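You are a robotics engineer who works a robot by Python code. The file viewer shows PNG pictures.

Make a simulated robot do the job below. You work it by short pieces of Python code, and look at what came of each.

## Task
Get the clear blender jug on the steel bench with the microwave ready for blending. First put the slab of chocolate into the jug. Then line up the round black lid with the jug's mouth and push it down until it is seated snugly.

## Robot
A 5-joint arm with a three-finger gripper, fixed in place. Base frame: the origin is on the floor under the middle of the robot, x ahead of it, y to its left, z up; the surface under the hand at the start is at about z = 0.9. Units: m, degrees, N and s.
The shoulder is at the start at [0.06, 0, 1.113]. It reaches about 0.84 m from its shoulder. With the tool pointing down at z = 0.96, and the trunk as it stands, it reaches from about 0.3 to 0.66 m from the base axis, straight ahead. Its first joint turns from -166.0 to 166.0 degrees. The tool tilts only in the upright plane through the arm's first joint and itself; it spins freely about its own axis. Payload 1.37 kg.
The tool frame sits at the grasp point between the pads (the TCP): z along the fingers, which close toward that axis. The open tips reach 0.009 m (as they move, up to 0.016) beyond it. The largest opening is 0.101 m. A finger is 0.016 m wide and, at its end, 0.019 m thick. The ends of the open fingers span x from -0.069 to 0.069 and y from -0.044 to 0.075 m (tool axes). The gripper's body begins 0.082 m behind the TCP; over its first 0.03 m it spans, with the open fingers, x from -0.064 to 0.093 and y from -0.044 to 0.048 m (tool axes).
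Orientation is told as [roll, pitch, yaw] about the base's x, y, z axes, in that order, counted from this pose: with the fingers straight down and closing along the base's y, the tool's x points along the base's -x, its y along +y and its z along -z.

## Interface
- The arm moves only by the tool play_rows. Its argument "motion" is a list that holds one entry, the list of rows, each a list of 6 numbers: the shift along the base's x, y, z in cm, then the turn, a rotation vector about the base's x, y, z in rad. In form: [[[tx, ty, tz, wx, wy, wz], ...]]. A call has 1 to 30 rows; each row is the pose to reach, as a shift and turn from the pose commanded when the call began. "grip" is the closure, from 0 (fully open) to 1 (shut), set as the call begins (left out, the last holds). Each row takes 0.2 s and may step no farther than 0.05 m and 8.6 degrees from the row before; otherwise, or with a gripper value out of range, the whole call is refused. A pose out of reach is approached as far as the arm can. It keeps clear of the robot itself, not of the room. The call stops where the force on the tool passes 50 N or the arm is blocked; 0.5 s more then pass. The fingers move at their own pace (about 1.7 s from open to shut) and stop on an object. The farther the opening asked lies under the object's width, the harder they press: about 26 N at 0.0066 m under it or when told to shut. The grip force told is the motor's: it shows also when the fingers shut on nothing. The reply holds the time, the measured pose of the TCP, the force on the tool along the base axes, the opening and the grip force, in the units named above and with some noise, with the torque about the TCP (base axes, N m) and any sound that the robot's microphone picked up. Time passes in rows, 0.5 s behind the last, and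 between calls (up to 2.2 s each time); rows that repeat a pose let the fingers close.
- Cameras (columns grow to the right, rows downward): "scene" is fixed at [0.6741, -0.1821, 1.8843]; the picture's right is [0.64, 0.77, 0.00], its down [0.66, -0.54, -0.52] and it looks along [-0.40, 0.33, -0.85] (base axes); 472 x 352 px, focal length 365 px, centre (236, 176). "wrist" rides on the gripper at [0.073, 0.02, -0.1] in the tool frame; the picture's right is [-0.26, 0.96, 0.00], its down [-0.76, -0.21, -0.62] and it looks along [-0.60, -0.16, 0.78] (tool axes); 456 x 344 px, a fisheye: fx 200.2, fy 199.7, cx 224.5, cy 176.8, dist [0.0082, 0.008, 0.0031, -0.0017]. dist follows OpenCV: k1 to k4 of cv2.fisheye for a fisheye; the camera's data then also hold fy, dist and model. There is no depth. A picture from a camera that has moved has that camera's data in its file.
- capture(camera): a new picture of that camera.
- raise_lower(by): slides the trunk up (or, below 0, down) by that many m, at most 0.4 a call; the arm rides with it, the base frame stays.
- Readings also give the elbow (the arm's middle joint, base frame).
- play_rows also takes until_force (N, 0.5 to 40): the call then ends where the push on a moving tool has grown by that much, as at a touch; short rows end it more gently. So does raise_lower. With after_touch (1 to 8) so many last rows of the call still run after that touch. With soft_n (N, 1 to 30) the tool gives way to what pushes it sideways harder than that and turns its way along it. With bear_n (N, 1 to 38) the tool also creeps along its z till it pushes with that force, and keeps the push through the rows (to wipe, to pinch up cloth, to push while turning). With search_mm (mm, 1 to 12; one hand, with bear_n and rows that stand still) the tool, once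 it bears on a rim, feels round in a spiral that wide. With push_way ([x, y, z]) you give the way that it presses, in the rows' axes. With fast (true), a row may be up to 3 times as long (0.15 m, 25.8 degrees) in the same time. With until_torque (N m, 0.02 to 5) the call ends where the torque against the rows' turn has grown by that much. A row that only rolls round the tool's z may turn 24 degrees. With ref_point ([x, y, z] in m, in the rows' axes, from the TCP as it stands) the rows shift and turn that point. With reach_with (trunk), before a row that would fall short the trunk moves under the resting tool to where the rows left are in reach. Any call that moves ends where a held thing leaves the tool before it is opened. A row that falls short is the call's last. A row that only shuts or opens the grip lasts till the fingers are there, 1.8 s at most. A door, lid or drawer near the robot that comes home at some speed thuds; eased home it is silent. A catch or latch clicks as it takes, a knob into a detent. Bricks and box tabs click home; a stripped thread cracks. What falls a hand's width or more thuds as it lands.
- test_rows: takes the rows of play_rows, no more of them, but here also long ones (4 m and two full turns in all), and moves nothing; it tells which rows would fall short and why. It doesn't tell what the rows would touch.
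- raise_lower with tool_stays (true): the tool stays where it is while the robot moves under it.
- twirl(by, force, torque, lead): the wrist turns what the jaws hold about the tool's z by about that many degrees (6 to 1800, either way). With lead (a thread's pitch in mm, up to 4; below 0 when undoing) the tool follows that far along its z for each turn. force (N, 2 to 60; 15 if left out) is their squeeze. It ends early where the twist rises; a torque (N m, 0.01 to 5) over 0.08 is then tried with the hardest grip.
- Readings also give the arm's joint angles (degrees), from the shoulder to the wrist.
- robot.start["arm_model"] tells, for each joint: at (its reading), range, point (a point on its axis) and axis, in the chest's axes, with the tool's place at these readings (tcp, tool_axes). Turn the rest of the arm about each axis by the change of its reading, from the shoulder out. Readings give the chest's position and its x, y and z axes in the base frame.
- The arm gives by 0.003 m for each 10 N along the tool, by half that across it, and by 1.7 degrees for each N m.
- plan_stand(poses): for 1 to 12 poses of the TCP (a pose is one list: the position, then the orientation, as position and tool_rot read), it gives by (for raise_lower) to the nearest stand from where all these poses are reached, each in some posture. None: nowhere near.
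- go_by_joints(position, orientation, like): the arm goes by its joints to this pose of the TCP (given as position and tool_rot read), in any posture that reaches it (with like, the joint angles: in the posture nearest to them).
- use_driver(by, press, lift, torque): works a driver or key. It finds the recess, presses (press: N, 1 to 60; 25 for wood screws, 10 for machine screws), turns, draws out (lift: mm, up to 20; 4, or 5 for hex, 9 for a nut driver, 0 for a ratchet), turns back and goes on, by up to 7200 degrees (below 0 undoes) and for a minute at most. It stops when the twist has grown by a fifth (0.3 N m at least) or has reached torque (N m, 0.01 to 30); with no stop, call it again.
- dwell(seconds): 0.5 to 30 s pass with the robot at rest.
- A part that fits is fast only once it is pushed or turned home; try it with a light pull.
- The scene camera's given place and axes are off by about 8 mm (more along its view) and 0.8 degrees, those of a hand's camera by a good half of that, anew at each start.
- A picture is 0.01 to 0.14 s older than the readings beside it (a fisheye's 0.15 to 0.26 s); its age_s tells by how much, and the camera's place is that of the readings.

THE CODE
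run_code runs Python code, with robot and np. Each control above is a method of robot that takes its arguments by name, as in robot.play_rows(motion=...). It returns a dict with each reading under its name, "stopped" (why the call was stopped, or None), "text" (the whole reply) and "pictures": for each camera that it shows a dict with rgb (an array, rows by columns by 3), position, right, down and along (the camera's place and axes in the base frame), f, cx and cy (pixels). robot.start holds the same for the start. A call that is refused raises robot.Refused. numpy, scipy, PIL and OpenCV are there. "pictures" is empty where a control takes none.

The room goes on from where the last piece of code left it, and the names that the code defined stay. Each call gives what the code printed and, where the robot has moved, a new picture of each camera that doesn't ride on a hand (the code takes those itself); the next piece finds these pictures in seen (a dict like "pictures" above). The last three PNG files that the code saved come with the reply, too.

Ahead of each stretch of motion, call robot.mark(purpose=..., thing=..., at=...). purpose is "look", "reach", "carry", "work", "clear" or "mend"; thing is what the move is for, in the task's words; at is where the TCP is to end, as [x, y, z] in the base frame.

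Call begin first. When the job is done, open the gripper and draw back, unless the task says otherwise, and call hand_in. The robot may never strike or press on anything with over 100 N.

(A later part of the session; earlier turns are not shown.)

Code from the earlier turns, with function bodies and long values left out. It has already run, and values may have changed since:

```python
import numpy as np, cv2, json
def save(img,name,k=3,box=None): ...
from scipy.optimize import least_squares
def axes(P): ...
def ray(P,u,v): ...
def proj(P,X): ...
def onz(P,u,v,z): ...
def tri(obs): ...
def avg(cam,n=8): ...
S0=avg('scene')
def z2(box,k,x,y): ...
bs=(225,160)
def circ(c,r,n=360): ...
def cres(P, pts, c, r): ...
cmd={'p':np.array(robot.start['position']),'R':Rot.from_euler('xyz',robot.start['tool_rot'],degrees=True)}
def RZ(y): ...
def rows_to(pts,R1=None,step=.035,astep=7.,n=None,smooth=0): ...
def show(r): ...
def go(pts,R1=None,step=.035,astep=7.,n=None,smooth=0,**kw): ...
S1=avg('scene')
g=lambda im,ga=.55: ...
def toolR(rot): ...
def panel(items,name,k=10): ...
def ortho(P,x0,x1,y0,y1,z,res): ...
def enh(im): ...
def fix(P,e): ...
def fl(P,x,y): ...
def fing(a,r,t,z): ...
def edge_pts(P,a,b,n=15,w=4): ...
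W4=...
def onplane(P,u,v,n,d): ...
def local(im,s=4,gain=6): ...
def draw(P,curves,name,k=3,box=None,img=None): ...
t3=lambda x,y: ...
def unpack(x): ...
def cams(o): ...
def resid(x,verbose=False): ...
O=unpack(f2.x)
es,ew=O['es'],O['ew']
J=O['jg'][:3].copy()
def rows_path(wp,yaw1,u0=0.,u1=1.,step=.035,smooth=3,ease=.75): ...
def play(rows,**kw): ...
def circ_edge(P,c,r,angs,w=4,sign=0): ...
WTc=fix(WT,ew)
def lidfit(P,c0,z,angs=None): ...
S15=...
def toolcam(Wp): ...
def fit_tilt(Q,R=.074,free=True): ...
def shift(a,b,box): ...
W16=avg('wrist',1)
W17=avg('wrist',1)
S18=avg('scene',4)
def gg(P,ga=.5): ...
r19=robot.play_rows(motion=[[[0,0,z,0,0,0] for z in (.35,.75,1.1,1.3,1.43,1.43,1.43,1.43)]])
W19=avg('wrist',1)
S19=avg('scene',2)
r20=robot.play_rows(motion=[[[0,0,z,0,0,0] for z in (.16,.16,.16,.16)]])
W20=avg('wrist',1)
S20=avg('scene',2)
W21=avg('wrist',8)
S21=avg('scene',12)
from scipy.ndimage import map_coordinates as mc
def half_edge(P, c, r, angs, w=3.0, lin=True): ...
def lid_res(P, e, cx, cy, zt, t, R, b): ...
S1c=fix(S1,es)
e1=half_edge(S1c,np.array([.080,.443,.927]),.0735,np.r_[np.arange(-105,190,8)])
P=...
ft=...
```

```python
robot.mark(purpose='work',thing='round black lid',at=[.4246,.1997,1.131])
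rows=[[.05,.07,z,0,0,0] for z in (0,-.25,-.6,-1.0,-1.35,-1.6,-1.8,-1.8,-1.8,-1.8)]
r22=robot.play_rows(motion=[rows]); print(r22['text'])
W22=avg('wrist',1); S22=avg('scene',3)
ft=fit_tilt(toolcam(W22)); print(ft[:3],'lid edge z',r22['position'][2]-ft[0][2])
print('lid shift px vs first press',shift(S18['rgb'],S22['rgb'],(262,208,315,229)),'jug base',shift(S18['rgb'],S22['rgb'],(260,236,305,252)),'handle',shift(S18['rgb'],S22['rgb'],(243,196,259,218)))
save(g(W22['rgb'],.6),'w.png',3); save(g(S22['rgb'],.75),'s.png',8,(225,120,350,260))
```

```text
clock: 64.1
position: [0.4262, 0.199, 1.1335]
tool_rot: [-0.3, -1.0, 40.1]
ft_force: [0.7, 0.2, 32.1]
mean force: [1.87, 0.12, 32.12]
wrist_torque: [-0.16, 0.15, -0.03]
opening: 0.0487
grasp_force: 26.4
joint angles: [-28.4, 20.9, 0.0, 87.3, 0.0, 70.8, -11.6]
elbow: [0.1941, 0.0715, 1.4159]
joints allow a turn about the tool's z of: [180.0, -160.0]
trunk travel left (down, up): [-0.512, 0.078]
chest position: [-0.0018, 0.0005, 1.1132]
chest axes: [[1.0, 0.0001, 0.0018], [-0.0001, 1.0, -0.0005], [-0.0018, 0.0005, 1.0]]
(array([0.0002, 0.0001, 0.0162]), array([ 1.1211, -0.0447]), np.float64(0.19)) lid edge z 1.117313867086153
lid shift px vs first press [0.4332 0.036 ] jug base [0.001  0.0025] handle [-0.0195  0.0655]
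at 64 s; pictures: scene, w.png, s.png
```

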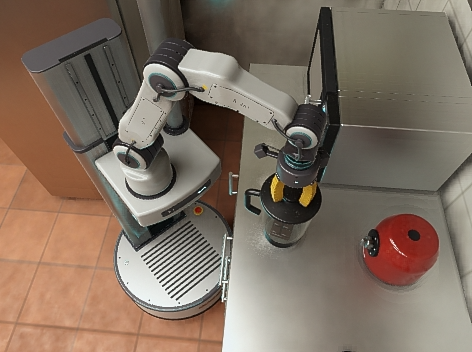

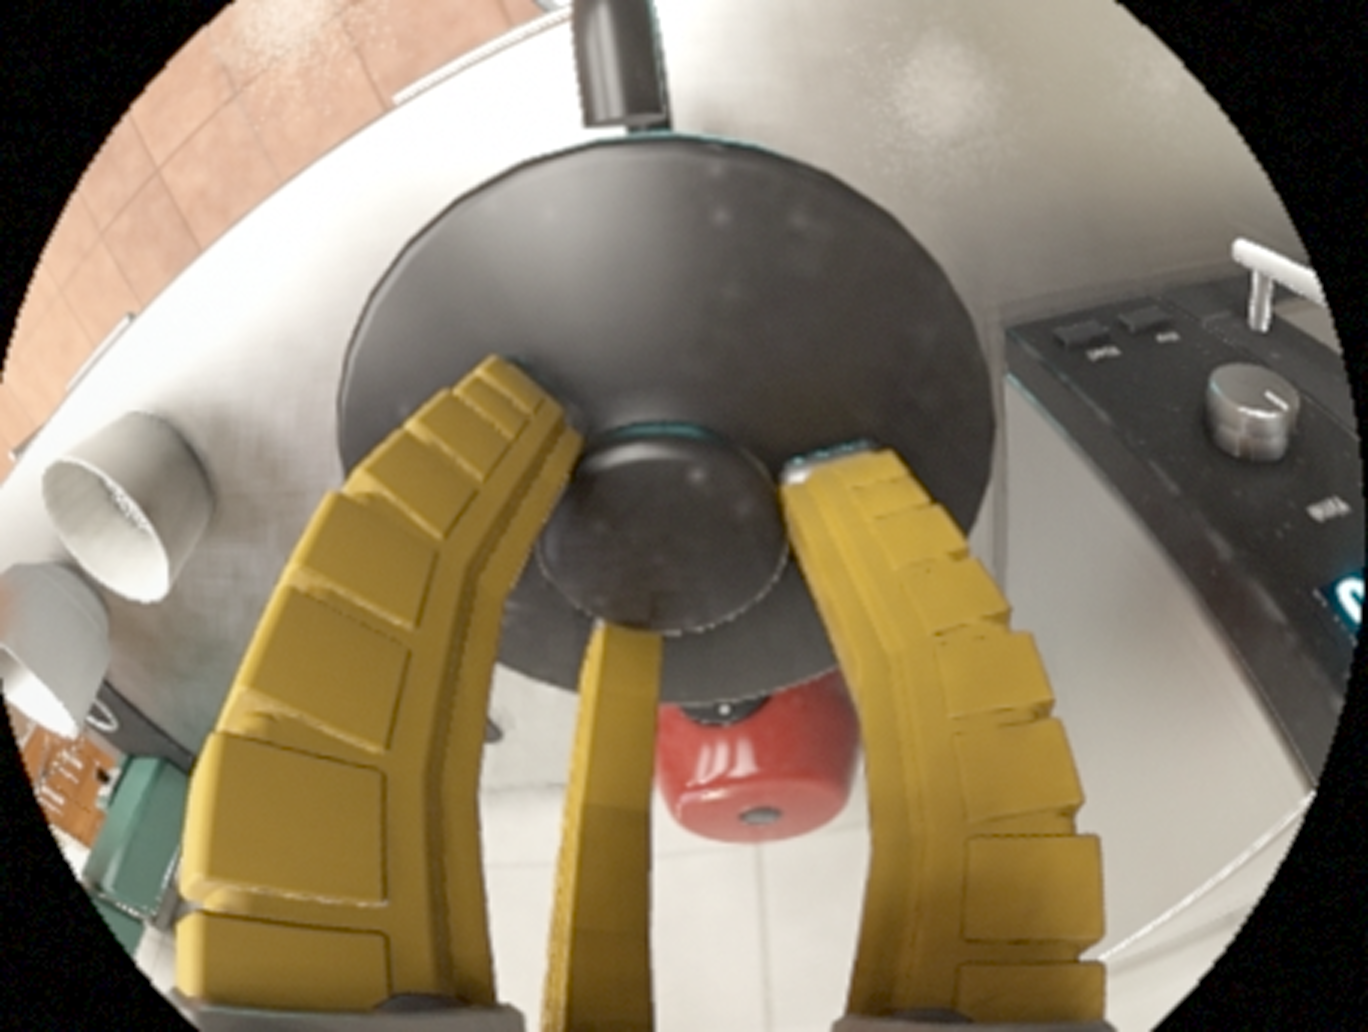

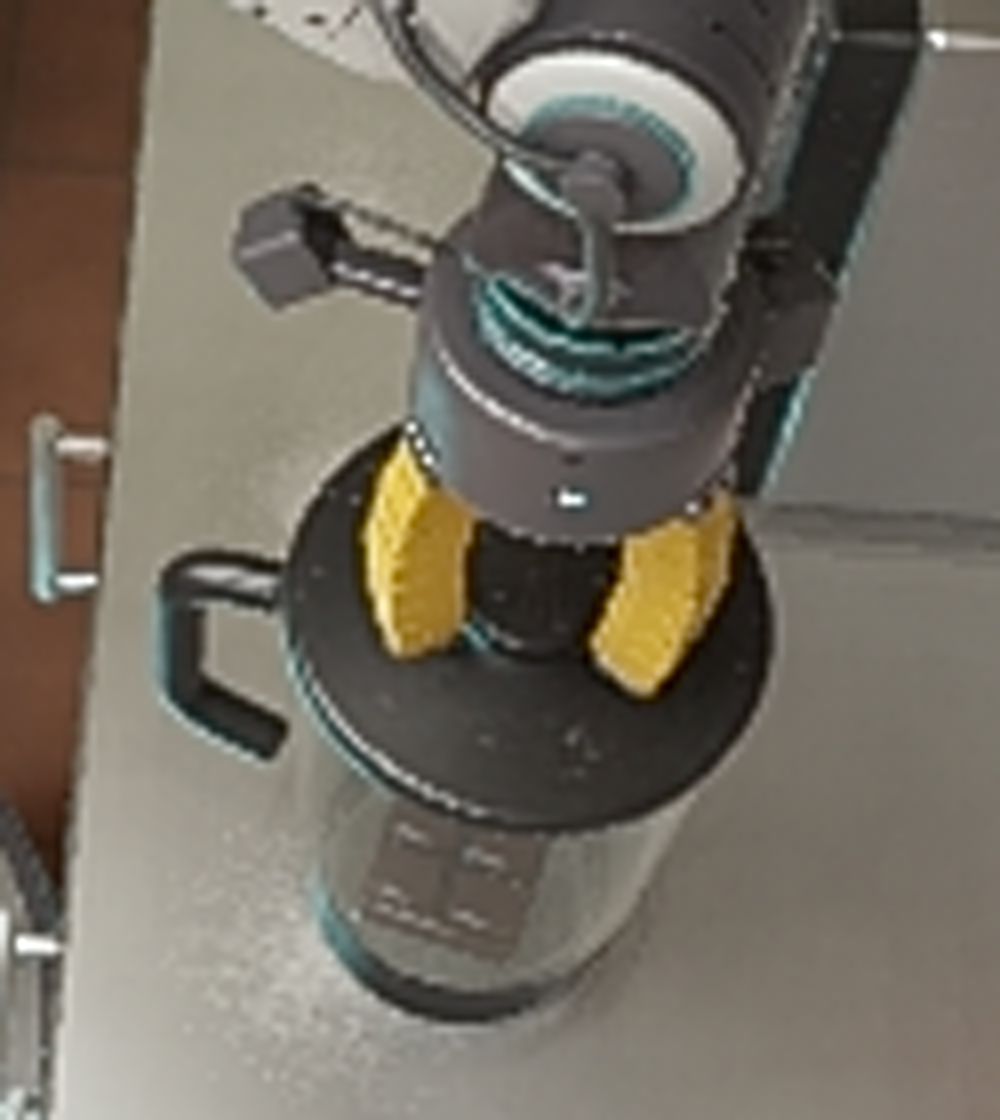

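```python
robot.mark(purpose='work',thing='round black lid',at=[.4255,.1993,1.132])
rows=[[0,0,z,0,0,0] for z in (-.25,-.48,-.62,-.62,-.62,-.62)]
r23=robot.play_rows(motion=[rows]); print(r23['text'])
W23=avg('wrist',1); S23=avg('scene',3)
ft=fit_tilt(toolcam(W23)); print(ft[:3],'lid edge z',r23['position'][2]-ft[0][2])
print('lid shift px',shift(S22['rgb'],S23['rgb'],(262,208,315,229)),'jug base',shift(S22['rgb'],S23['rgb'],(260,236,305,252)),'handle',shift(S22['rgb'],S23['rgb'],(243,196,259,218)))
save(g(W23['rgb'],.6),'w.png',3); save(g(S23['rgb'],.75),'s.png',8,(225,120,350,260))
```

```text
clock: 65.4
position: [0.4262, 0.199, 1.133]
tool_rot: [-0.2, -1.1, 40.1]
ft_force: [0.5, 0.5, 42.2]
mean force: [0.61, 0.42, 42.94]
wrist_torque: [-0.19, 0.25, -0.11]
opening: 0.0494
grasp_force: 25.2
joint angles: [-28.4, 21.0, 0.0, 87.3, 0.0, 70.7, -11.6]
elbow: [0.1941, 0.0715, 1.4159]
joints allow a turn about the tool's z of: [180.0, -160.0]
trunk travel left (down, up): [-0.512, 0.078]
chest position: [-0.0036, 0.0007, 1.1123]
chest axes: [[1.0, 0.0001, 0.0024], [-0.0001, 1.0, -0.0002], [-0.0024, 0.0002, 1.0]]
(array([0.0002, 0.0001, 0.0155]), array([1.0538, 0.0593]), np.float64(0.15)) lid edge z 1.117497758816434
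lid shift px [-0.0163  0.006 ] jug base [-0.0145 -0.012 ] handle [-0.0073  0.0057]
at 65 s; pictures: scene, w.png, s.png
```

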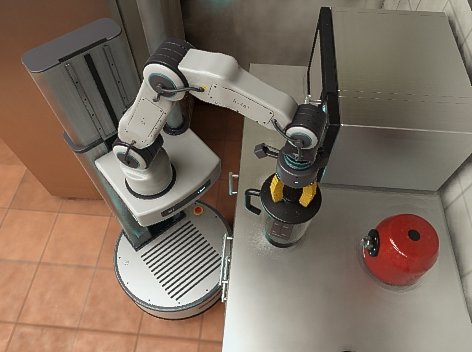

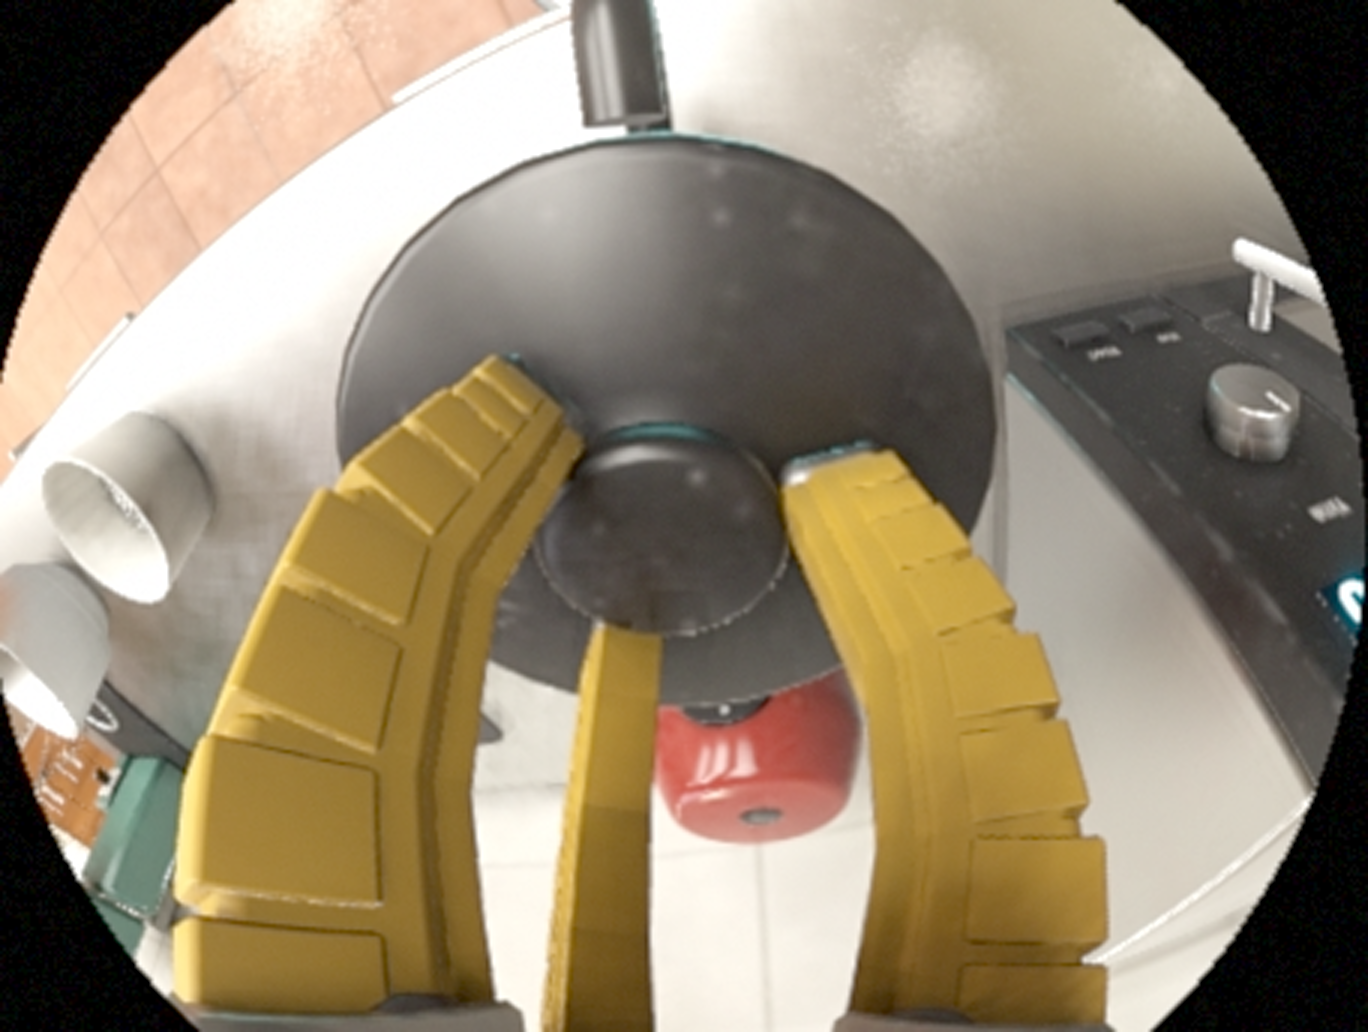

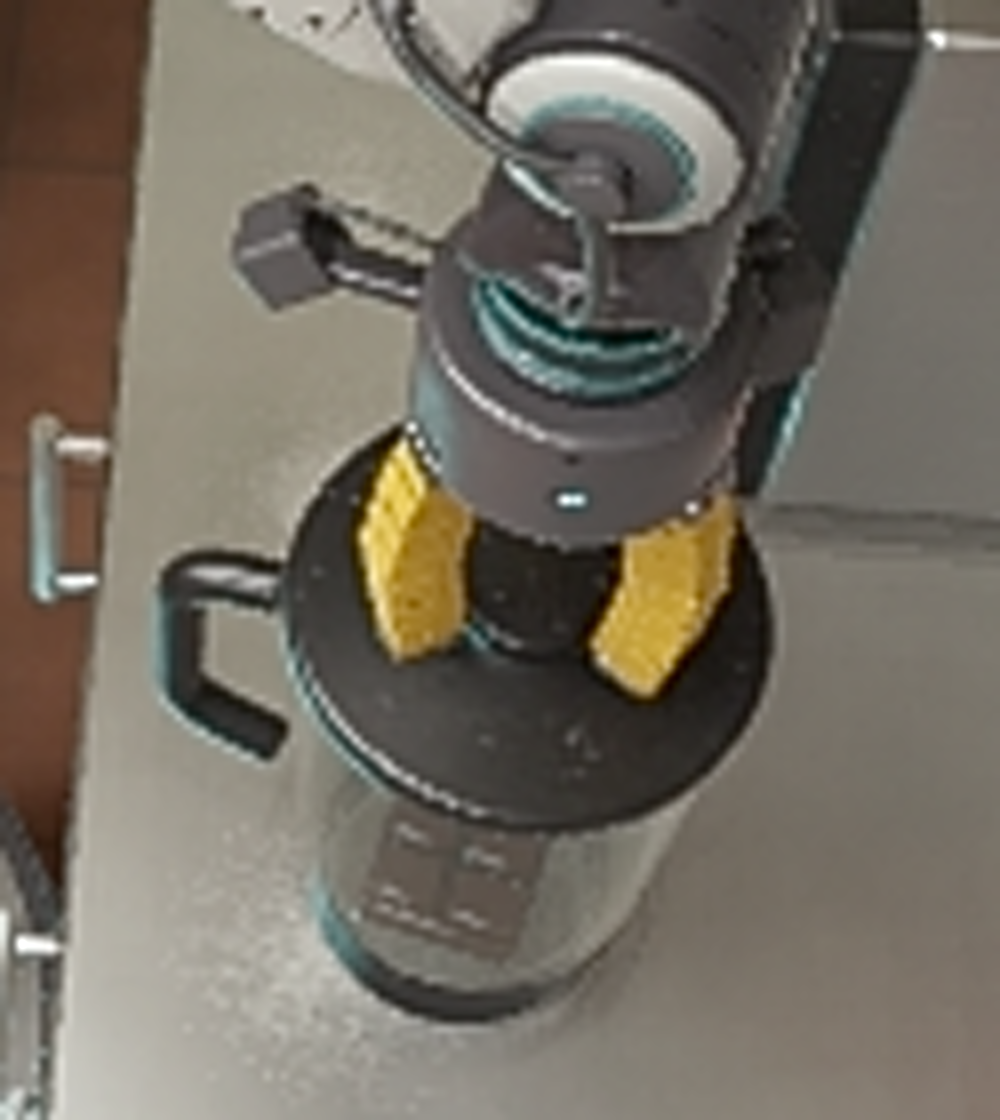

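```python
robot.mark(purpose='clear',thing='round black lid',at=[.425,.1995,1.134])
r24=robot.play_rows(motion=[[[0,0,z,0,0,0] for z in (.6,1.3,1.85,2.1)]]); print(r24['text'])
r25=robot.play_rows(motion=[[[0,0,z,0,0,0] for z in (0,.03,.1)]],grip=.33); print(r25['text'])
W25=avg('wrist',1); S25=avg('scene',3)
ft=fit_tilt(toolcam(W25)); print(ft[:3],'lid edge z',r25['position'][2]-ft[0][2])
print('lid shift px',shift(S23['rgb'],S25['rgb'],(262,212,315,229)),'jug base',shift(S23['rgb'],S25['rgb'],(260,236,305,252)))
save(g(W25['rgb'],.6),'w.png',3)
```

```text
clock: 66.7
position: [0.4251, 0.1998, 1.1338]
tool_rot: [-0.2, -0.5, 40.2]
ft_force: [-0.7, -0.7, 2.9]
wrist_torque: [-0.05, -0.04, -0.01]
opening: 0.0446
grasp_force: 27.3
joint angles: [-28.5, 20.7, 0.0, 87.1, 0.0, 71.6, -11.6]
elbow: [0.1974, 0.0739, 1.4182]
joints allow a turn about the tool's z of: [180.0, -160.0]
trunk travel left (down, up): [-0.512, 0.078]
chest position: [0.0003, 0.0016, 1.1138]
chest axes: [[1.0, 0.0001, 0.0004], [-0.0001, 1.0, -0.0011], [-0.0004, 0.0011, 1.0]]
clock: 68.5
position: [0.4247, 0.1989, 1.1332]
tool_rot: [-0.1, -0.4, 40.2]
ft_force: [-0.7, -0.3, 0.5]
wrist_torque: [0.02, 0.02, 0.01]
opening: 0.0659
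grasp_force: 2.3
joint angles: [-28.4, 20.7, 0.0, 87.3, 0.0, 71.5, -11.7]
elbow: [0.1974, 0.0739, 1.4182]
joints allow a turn about the tool's z of: [180.0, -160.0]
trunk travel left (down, up): [-0.512, 0.078]
chest position: [0.0005, 0.0017, 1.1139]
chest axes: [[1.0, 0.0, 0.0002], [0.0, 1.0, -0.0012], [-0.0002, 0.0012, 1.0]]
(array([ 0.0007, -0.0001,  0.016 ]), array([ 0.5511, -0.2017]), np.float64(0.13)) lid edge z 1.1171725256537723
lid shift px [-0.2251 -0.1228] jug base [ 0.0065 -0.0139]
at 68 s; pictures: scene, w.png
```

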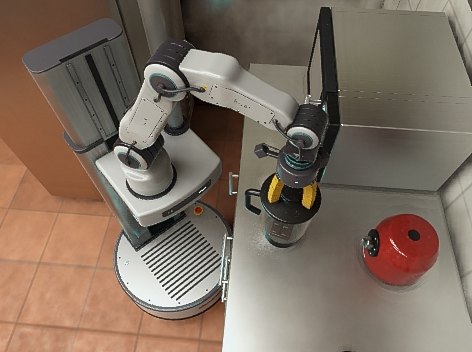

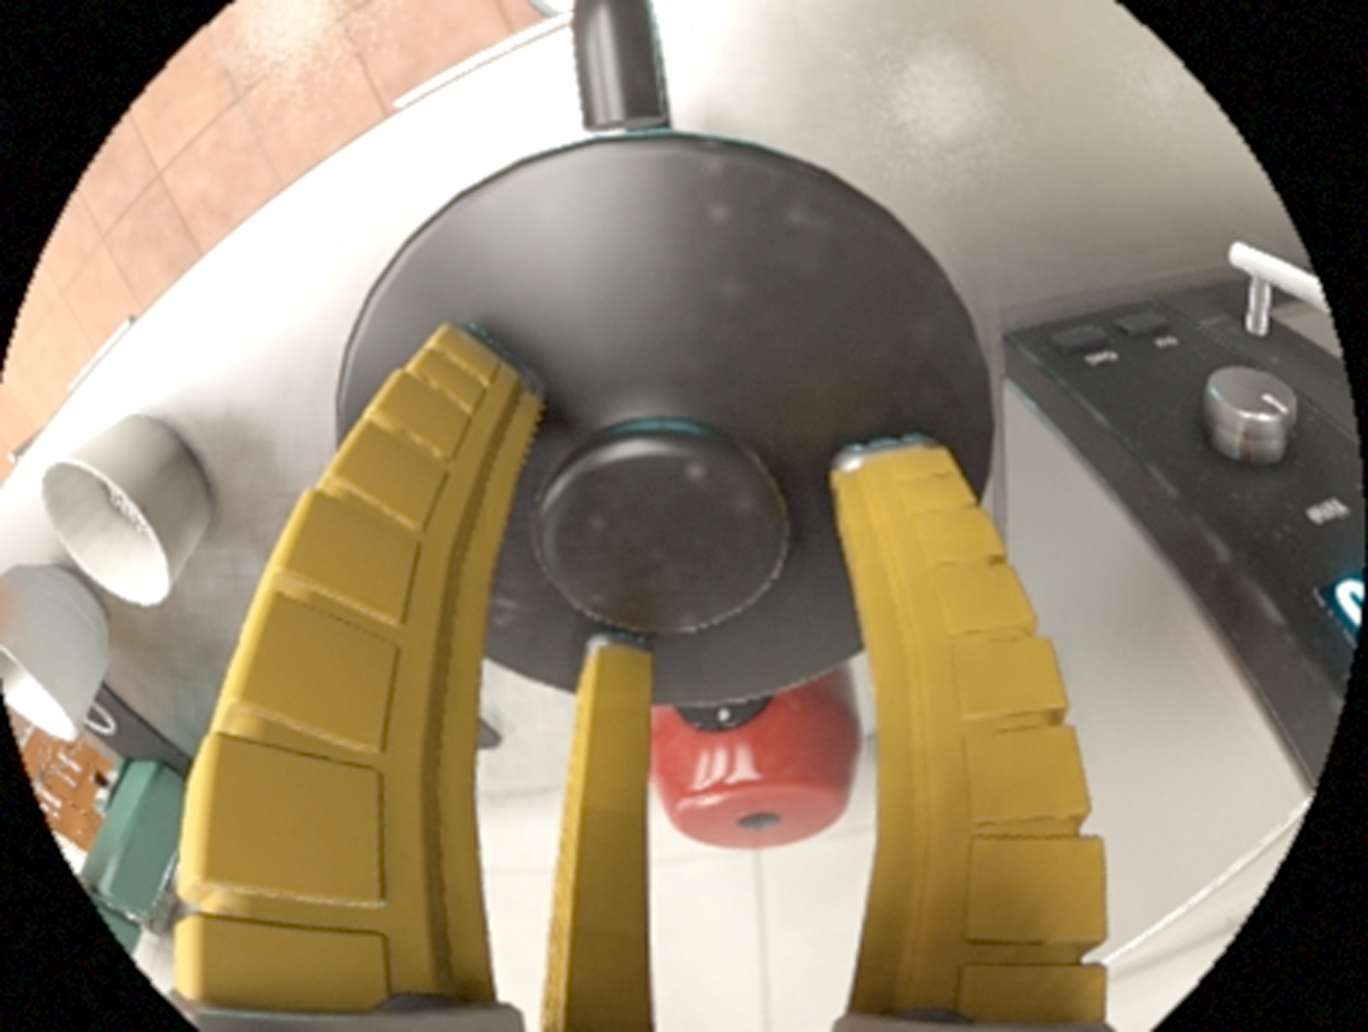

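```python
cmd['p']=np.array([.4247,.1989,1.1337]); cmd['R']=RZ(40)
print('handle outer',onz(S1c,244.5,196,1.075))
E=[.325,.04,1.075]
wp=[[.4247,.1989,1.19],[.385,.135,1.185],[.33,.05,1.16],E]
rows,X=rows_path(wp,40,step=.033,ease=.8)
dj=np.hypot(*(X[:,:2]-J[:2]).T); print(np.c_[X,dj]); t=robot.test_rows(motion=[rows.tolist()])['text']; print(t)
Q=dict(WTc); R_=toolR([0,0,40]); Q['position']=np.array(E)+R_@WTc['position']
for k in ('right','down','along'): Q[k]=R_@WTc[k]
print(proj(Q,circ(np.r_[J[:2],1.11],.074,12)).round(0))
```

```text
handle outer [0.3376 0.1287 1.075 ]
[[0.4247 0.1989 1.1417 0.0009]
 [0.4247 0.1989 1.1565 0.0009]
 [0.4225 0.1953 1.1767 0.0049]
 [0.4107 0.1763 1.1876 0.0272]
 [0.3949 0.151  1.1857 0.0571]
 [0.3777 0.1239 1.1807 0.0891]
 [0.3602 0.0966 1.1737 0.1216]
 [0.3437 0.0711 1.1628 0.152 ]
 [0.3322 0.0529 1.1426 0.1734]
 [0.3279 0.0456 1.1181 0.1819]
 [0.3263 0.0427 1.0976 0.1852]
 [0.3255 0.0409 1.083  0.1872]
 [0.325  0.04   1.075  0.1882]]
every row is in reach
[[274. 321.]
 [298. 319.]
 [324. 313.]
 [347. 304.]
 [365. 293.]
 [372. 284.]
 [363. 279.]
 [334. 284.]
 [291. 294.]
 [259. 306.]
 [248. 314.]
 [256. 320.]]
at 68 s; pictures: scene
```

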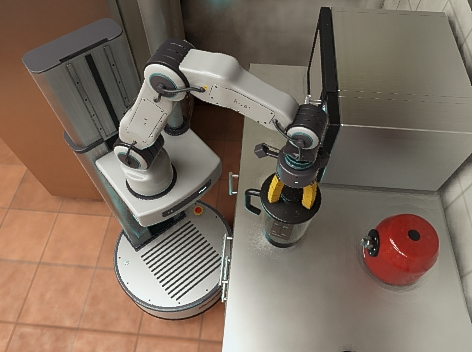

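```python
rows,X=rows_path(wp,60,.15,.95,step=.03,ease=.8)
t=robot.test_rows(motion=[rows.tolist()])['text']; print(t)
if 'every row' in t:
    robot.mark(purpose='clear',thing='round black lid',at=E)
    r26=play(rows,grip=0.)
    W26=avg('wrist',8); S26=avg('scene',8); save(g(W26['rgb'],.8),'w.png',3); save(g(W26['rgb'],.7),'a.png',10,(175,250,325,344)); save(g(S26['rgb'],.75),'s.png',8,(225,140,350,260))
```

```text
every row is in reach
clock: 71.5
position: [0.3264, 0.0409, 1.0736]
tool_rot: [-0.2, -0.1, 59.8]
ft_force: [0.7, 0.0, 0.3]
wrist_torque: [-0.03, -0.01, 0.02]
opening: 0.0988
grasp_force: 0.1
joint angles: [-8.5, 1.4, 0.0, 128.1, 0.0, 50.3, -51.3]
elbow: [0.103, 0.004, 1.4493]
joints allow a turn about the tool's z of: [220.0, -120.0]
trunk travel left (down, up): [-0.512, 0.078]
chest position: [0.0003, 0.0013, 1.1139]
chest axes: [[1.0, 0.0, 0.0005], [0.0, 1.0, -0.0008], [-0.0005, 0.0008, 1.0]]
at 72 s; pictures: scene, w.png, a.png, s.png
```

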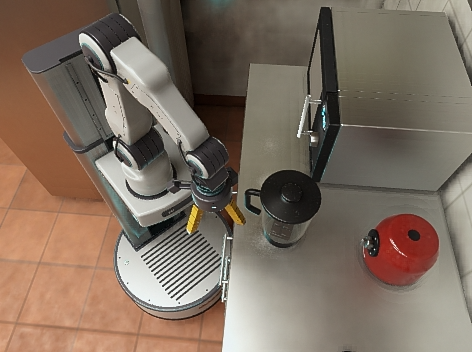

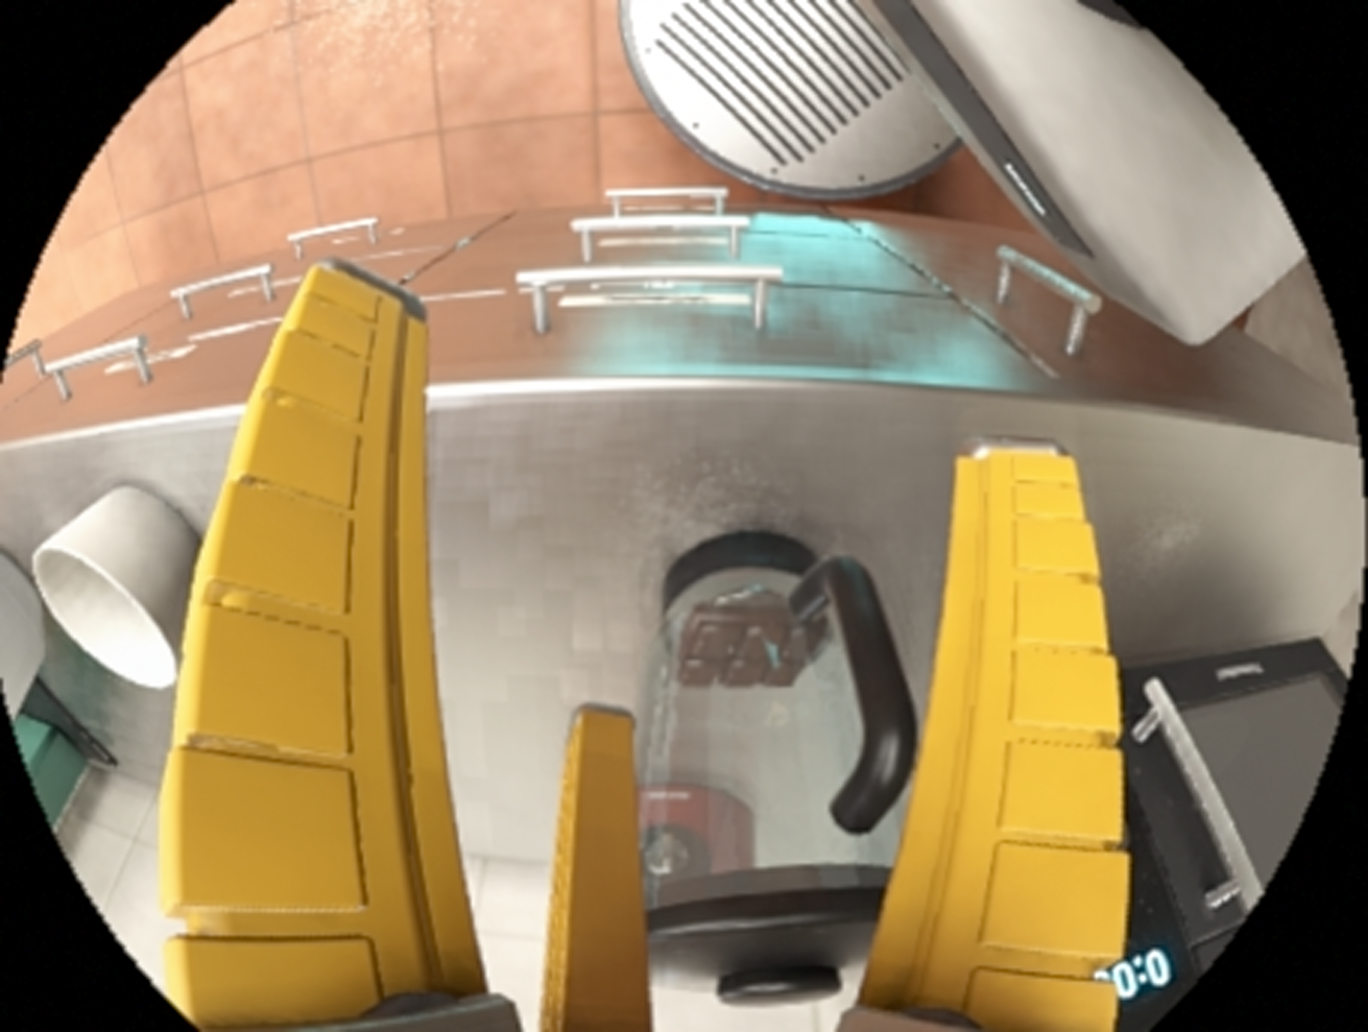

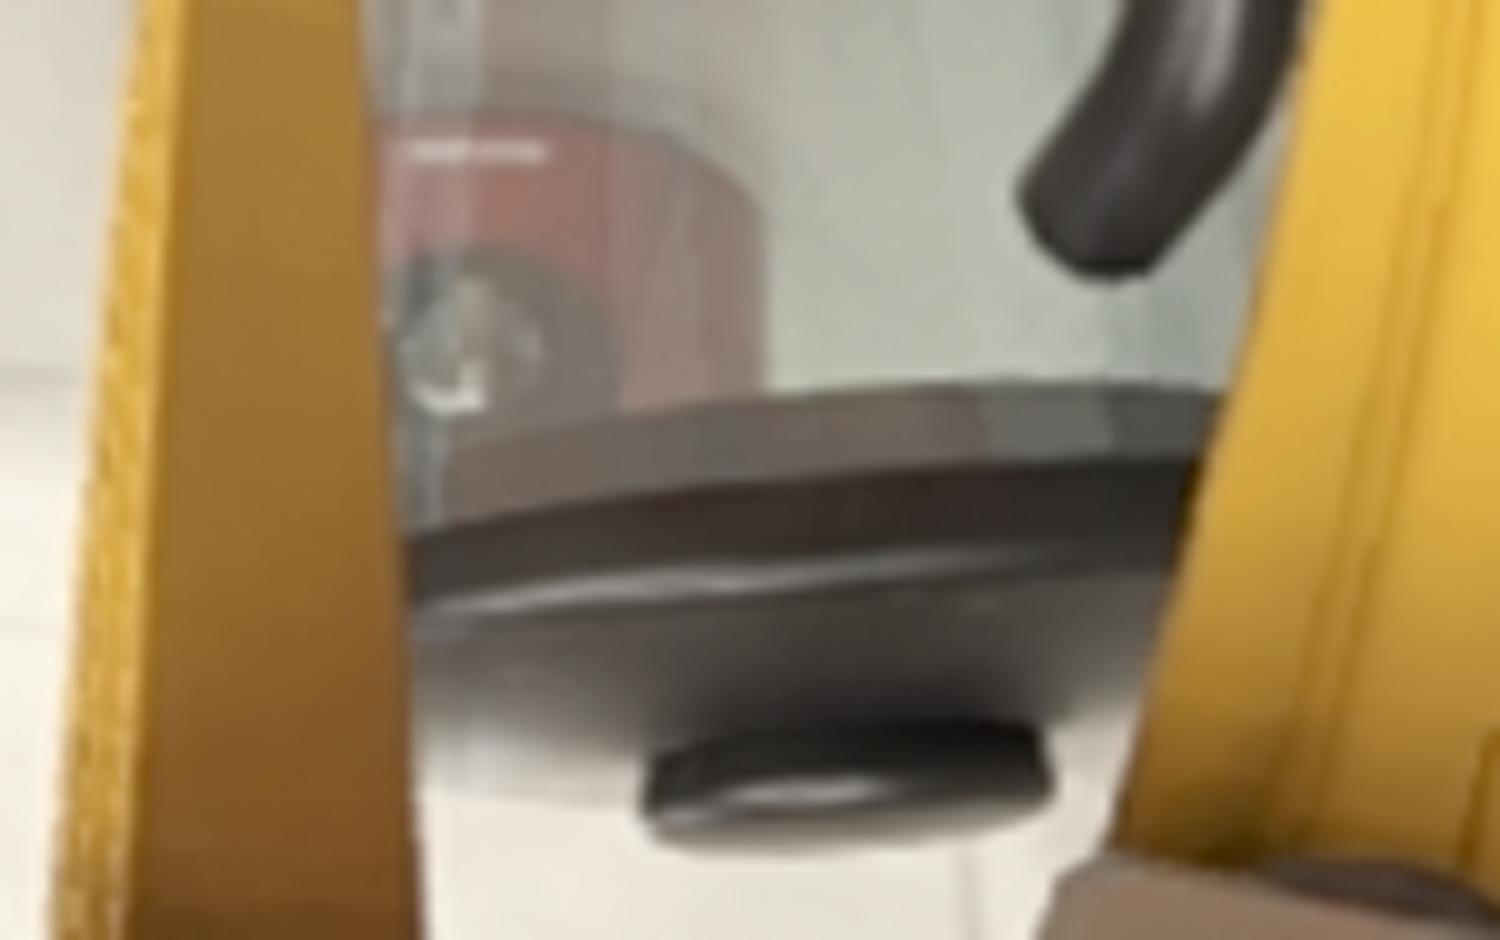

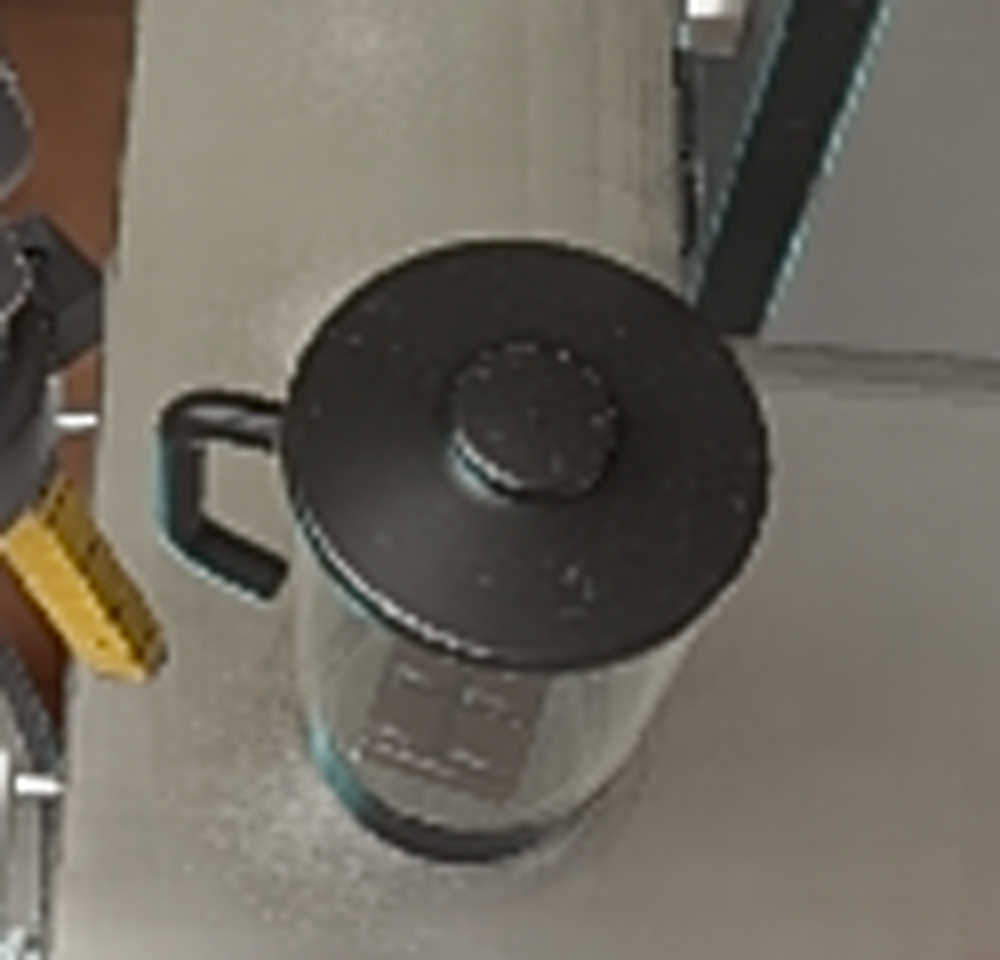

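```python
W27=avg('wrist',6); Wc=fix(W27,ew); bb=(175,250)
def zfit(pp,r):
    pp=[z2(bb,10,*q) for q in pp]; out=[]
    for u,v in pp:
        d=ray(Wc,u,v); o=Wc['position'][:2]-J[:2]; a=d[:2]@d[:2]; b=2*o@d[:2]; c_=o@o-r*r
        t=(-b-np.sqrt(b*b-4*a*c_))/(2*a); out.append(Wc['position'][2]+t*d[2])
    return np.round(out,4)
print('rim z',J[2])
print('flange lower edge',zfit([(450,530),(600,497),(800,472),(1000,460),(1150,457)],.074))
print('same edge if it were the rim',zfit([(450,530),(600,497),(800,472),(1000,460),(1150,457)],.069))
print('flange top bevel',zfit([(450,608),(700,580),(950,556)],.0725))
print('plug bottom',zfit([(500,445),(650,410),(800,390),(1000,380),(1180,390)],.0625))
S26c=fix(S26,es); e=half_edge(S26c,np.array([.4245,.1997,1.115]),.074,np.r_[np.arange(-100,20,6),np.arange(80,212,6),np.arange(250,260,6)])
ff=least_squares(lambda p:lid_res(S26c,e,p[0],p[1],1.1168,p[3],p[2],.0001),[.424,.199,.074,.005],x_scale=.01,loss='soft_l1',f_scale=.2); print('lid centre',ff.x,'mouth',J)
print('jug shift px',shift(S0['rgb'],S26['rgb'],(260,241,305,252)),'blender base',shift(S0['rgb'],S26['rgb'],(355,208,445,292)),'microwave',shift(S0['rgb'],S26['rgb'],(296,90,345,150)))
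draw(Wc,[(circ(J,.0691,240),(255,0,0)),(circ(J,.074,240),(0,255,0))],'a.png',12,(205,270,305,340),g(W27['rgb'],.5))
```

```text
rim z 1.1095010727623822
flange lower edge [1.1067 1.1056 1.1053 1.1055 1.1058]
same edge if it were the rim [1.1048 1.104  1.1037 1.1039 1.104 ]
flange top bevel [1.1143 1.1145 1.1143]
plug bottom [1.0939 1.0931 1.0929 1.0931 1.0936]
lid centre [0.4236 0.2001 0.0736 0.0046] mouth [0.4245 0.1997 1.1095]
jug shift px [ 0.0409 -0.0567] blender base [ 0.0012 -0.002 ] microwave [-0.0181 -0.0136]
at 72 s; pictures: a.png
```

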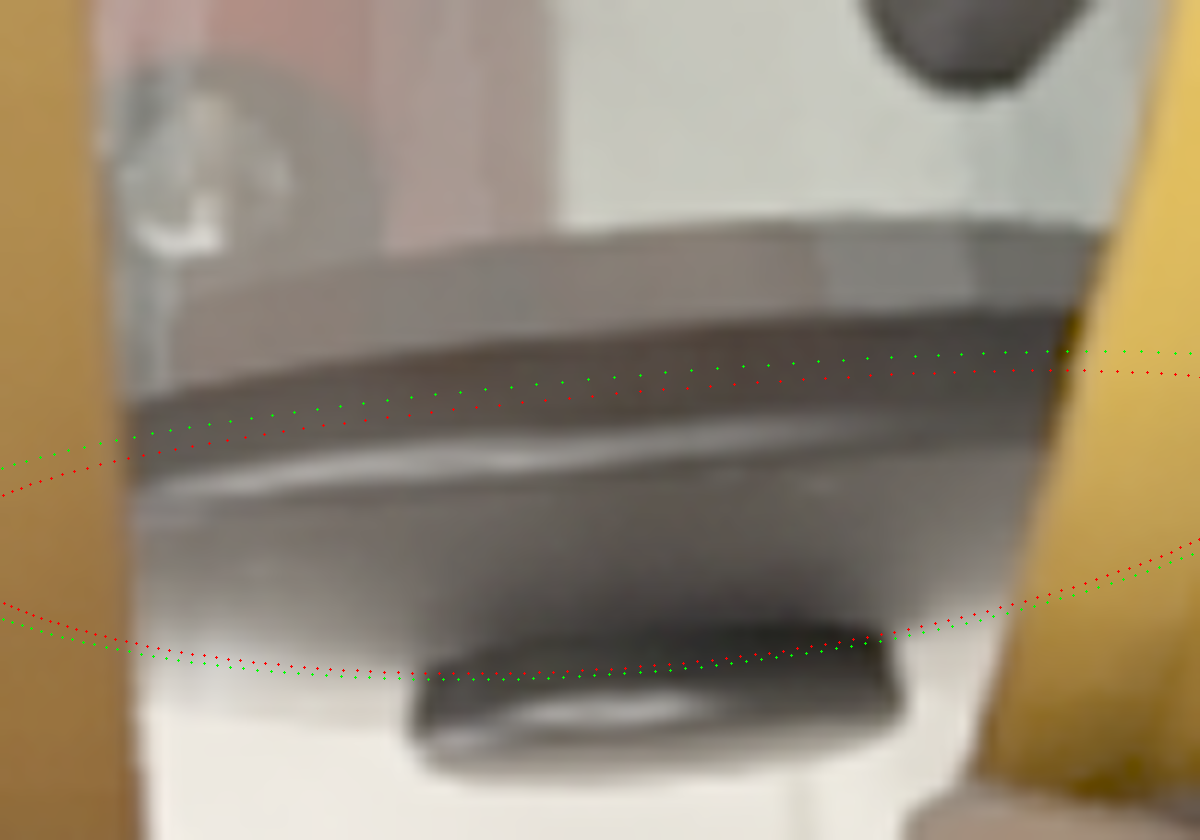

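```python
W28=avg('wrist',24)
im=W28['rgb'].astype(np.float32)
st=np.clip((im-15)/(95-15),0,1)*255
save(st.astype(np.uint8),'a.png',16,(210,283,300,322))
from scipy.ndimage import map_coordinates as mc
Wc=fix(W28,ew); a0=np.degrees(np.arctan2(*(Wc['position'][:2]-J[:2])[::-1]))
zs=np.arange(1.122,1.090,-.001)
for da in (-20,0,20,35):
    pr=[]
    for z in zs:
        a=np.radians(a0+da+np.linspace(-5,5,11)); X=np.c_[J[0]+.073*np.cos(a),J[1]+.073*np.sin(a),np.full(11,z)]
        uv=proj(Wc,X); pr.append(mc(im.mean(2),[uv[:,1],uv[:,0]],order=3).mean())
    print(da,np.round(pr).astype(int))
print(zs.round(3))
print('handle top end',tri([(Wc,*t3(853,815)),(fix(S0,es),*z2(bs,8,280,262))]),O['X'][14])
```

```text
-20 [ 53  50  48  46  43  33  27  28  26  22  21  21  20  20  19  17  23  45
  60  61  60  60  60  56  66 115 149 152 151 149 149 149 150]
0 [ 31  32  32  33  33  30  54  71  53  29  22  23  24  24  24  23  29  50
  62  63  64  65  65  64  64  93 139 148 146 145 145 145 144]
20 [61 57 54 54 52 47 57 97 99 58 37 35 34 33 32 30 36 58 68 67 67 68 68 68
 69 76 81 81 81 83 84 84 84]
35 [61 60 59 60 60 63 62 62 61 55 51 52 51 51 51 51 58 68 70 70 71 72 74 76
 78 81 81 81 82 89 97 96 91]
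[1.122 1.121 1.12  1.119 1.118 1.117 1.116 1.115 1.114 1.113 1.112 1.111
 1.11  1.109 1.108 1.107 1.106 1.105 1.104 1.103 1.102 1.101 1.1   1.099
 1.098 1.097 1.096 1.095 1.094 1.093 1.092 1.091 1.09 ]
handle top end (array([0.3581, 0.1613, 1.0818]), [array([1.4, 0.5]), array([-0. ,  0.6])]) [0.3584 0.1608 1.0856]
at 72 s; pictures: a.png
```

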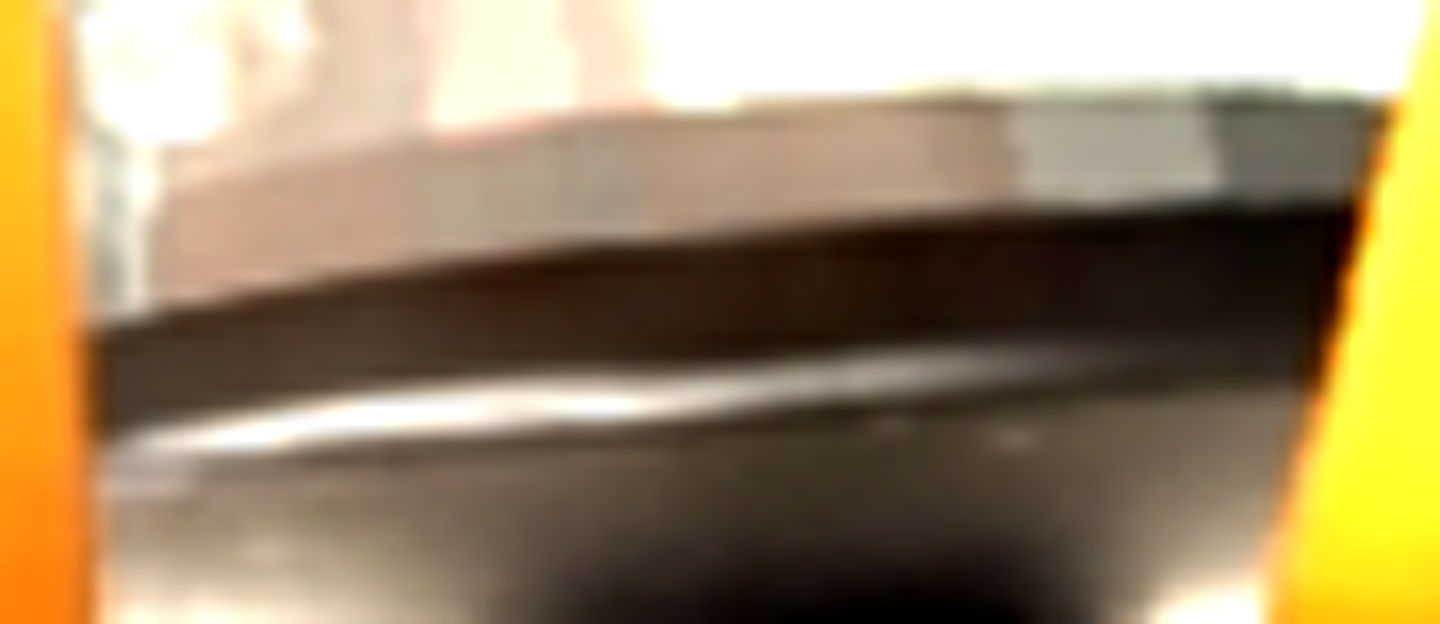

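Request:
hand_in()

```text
Handed in.
```

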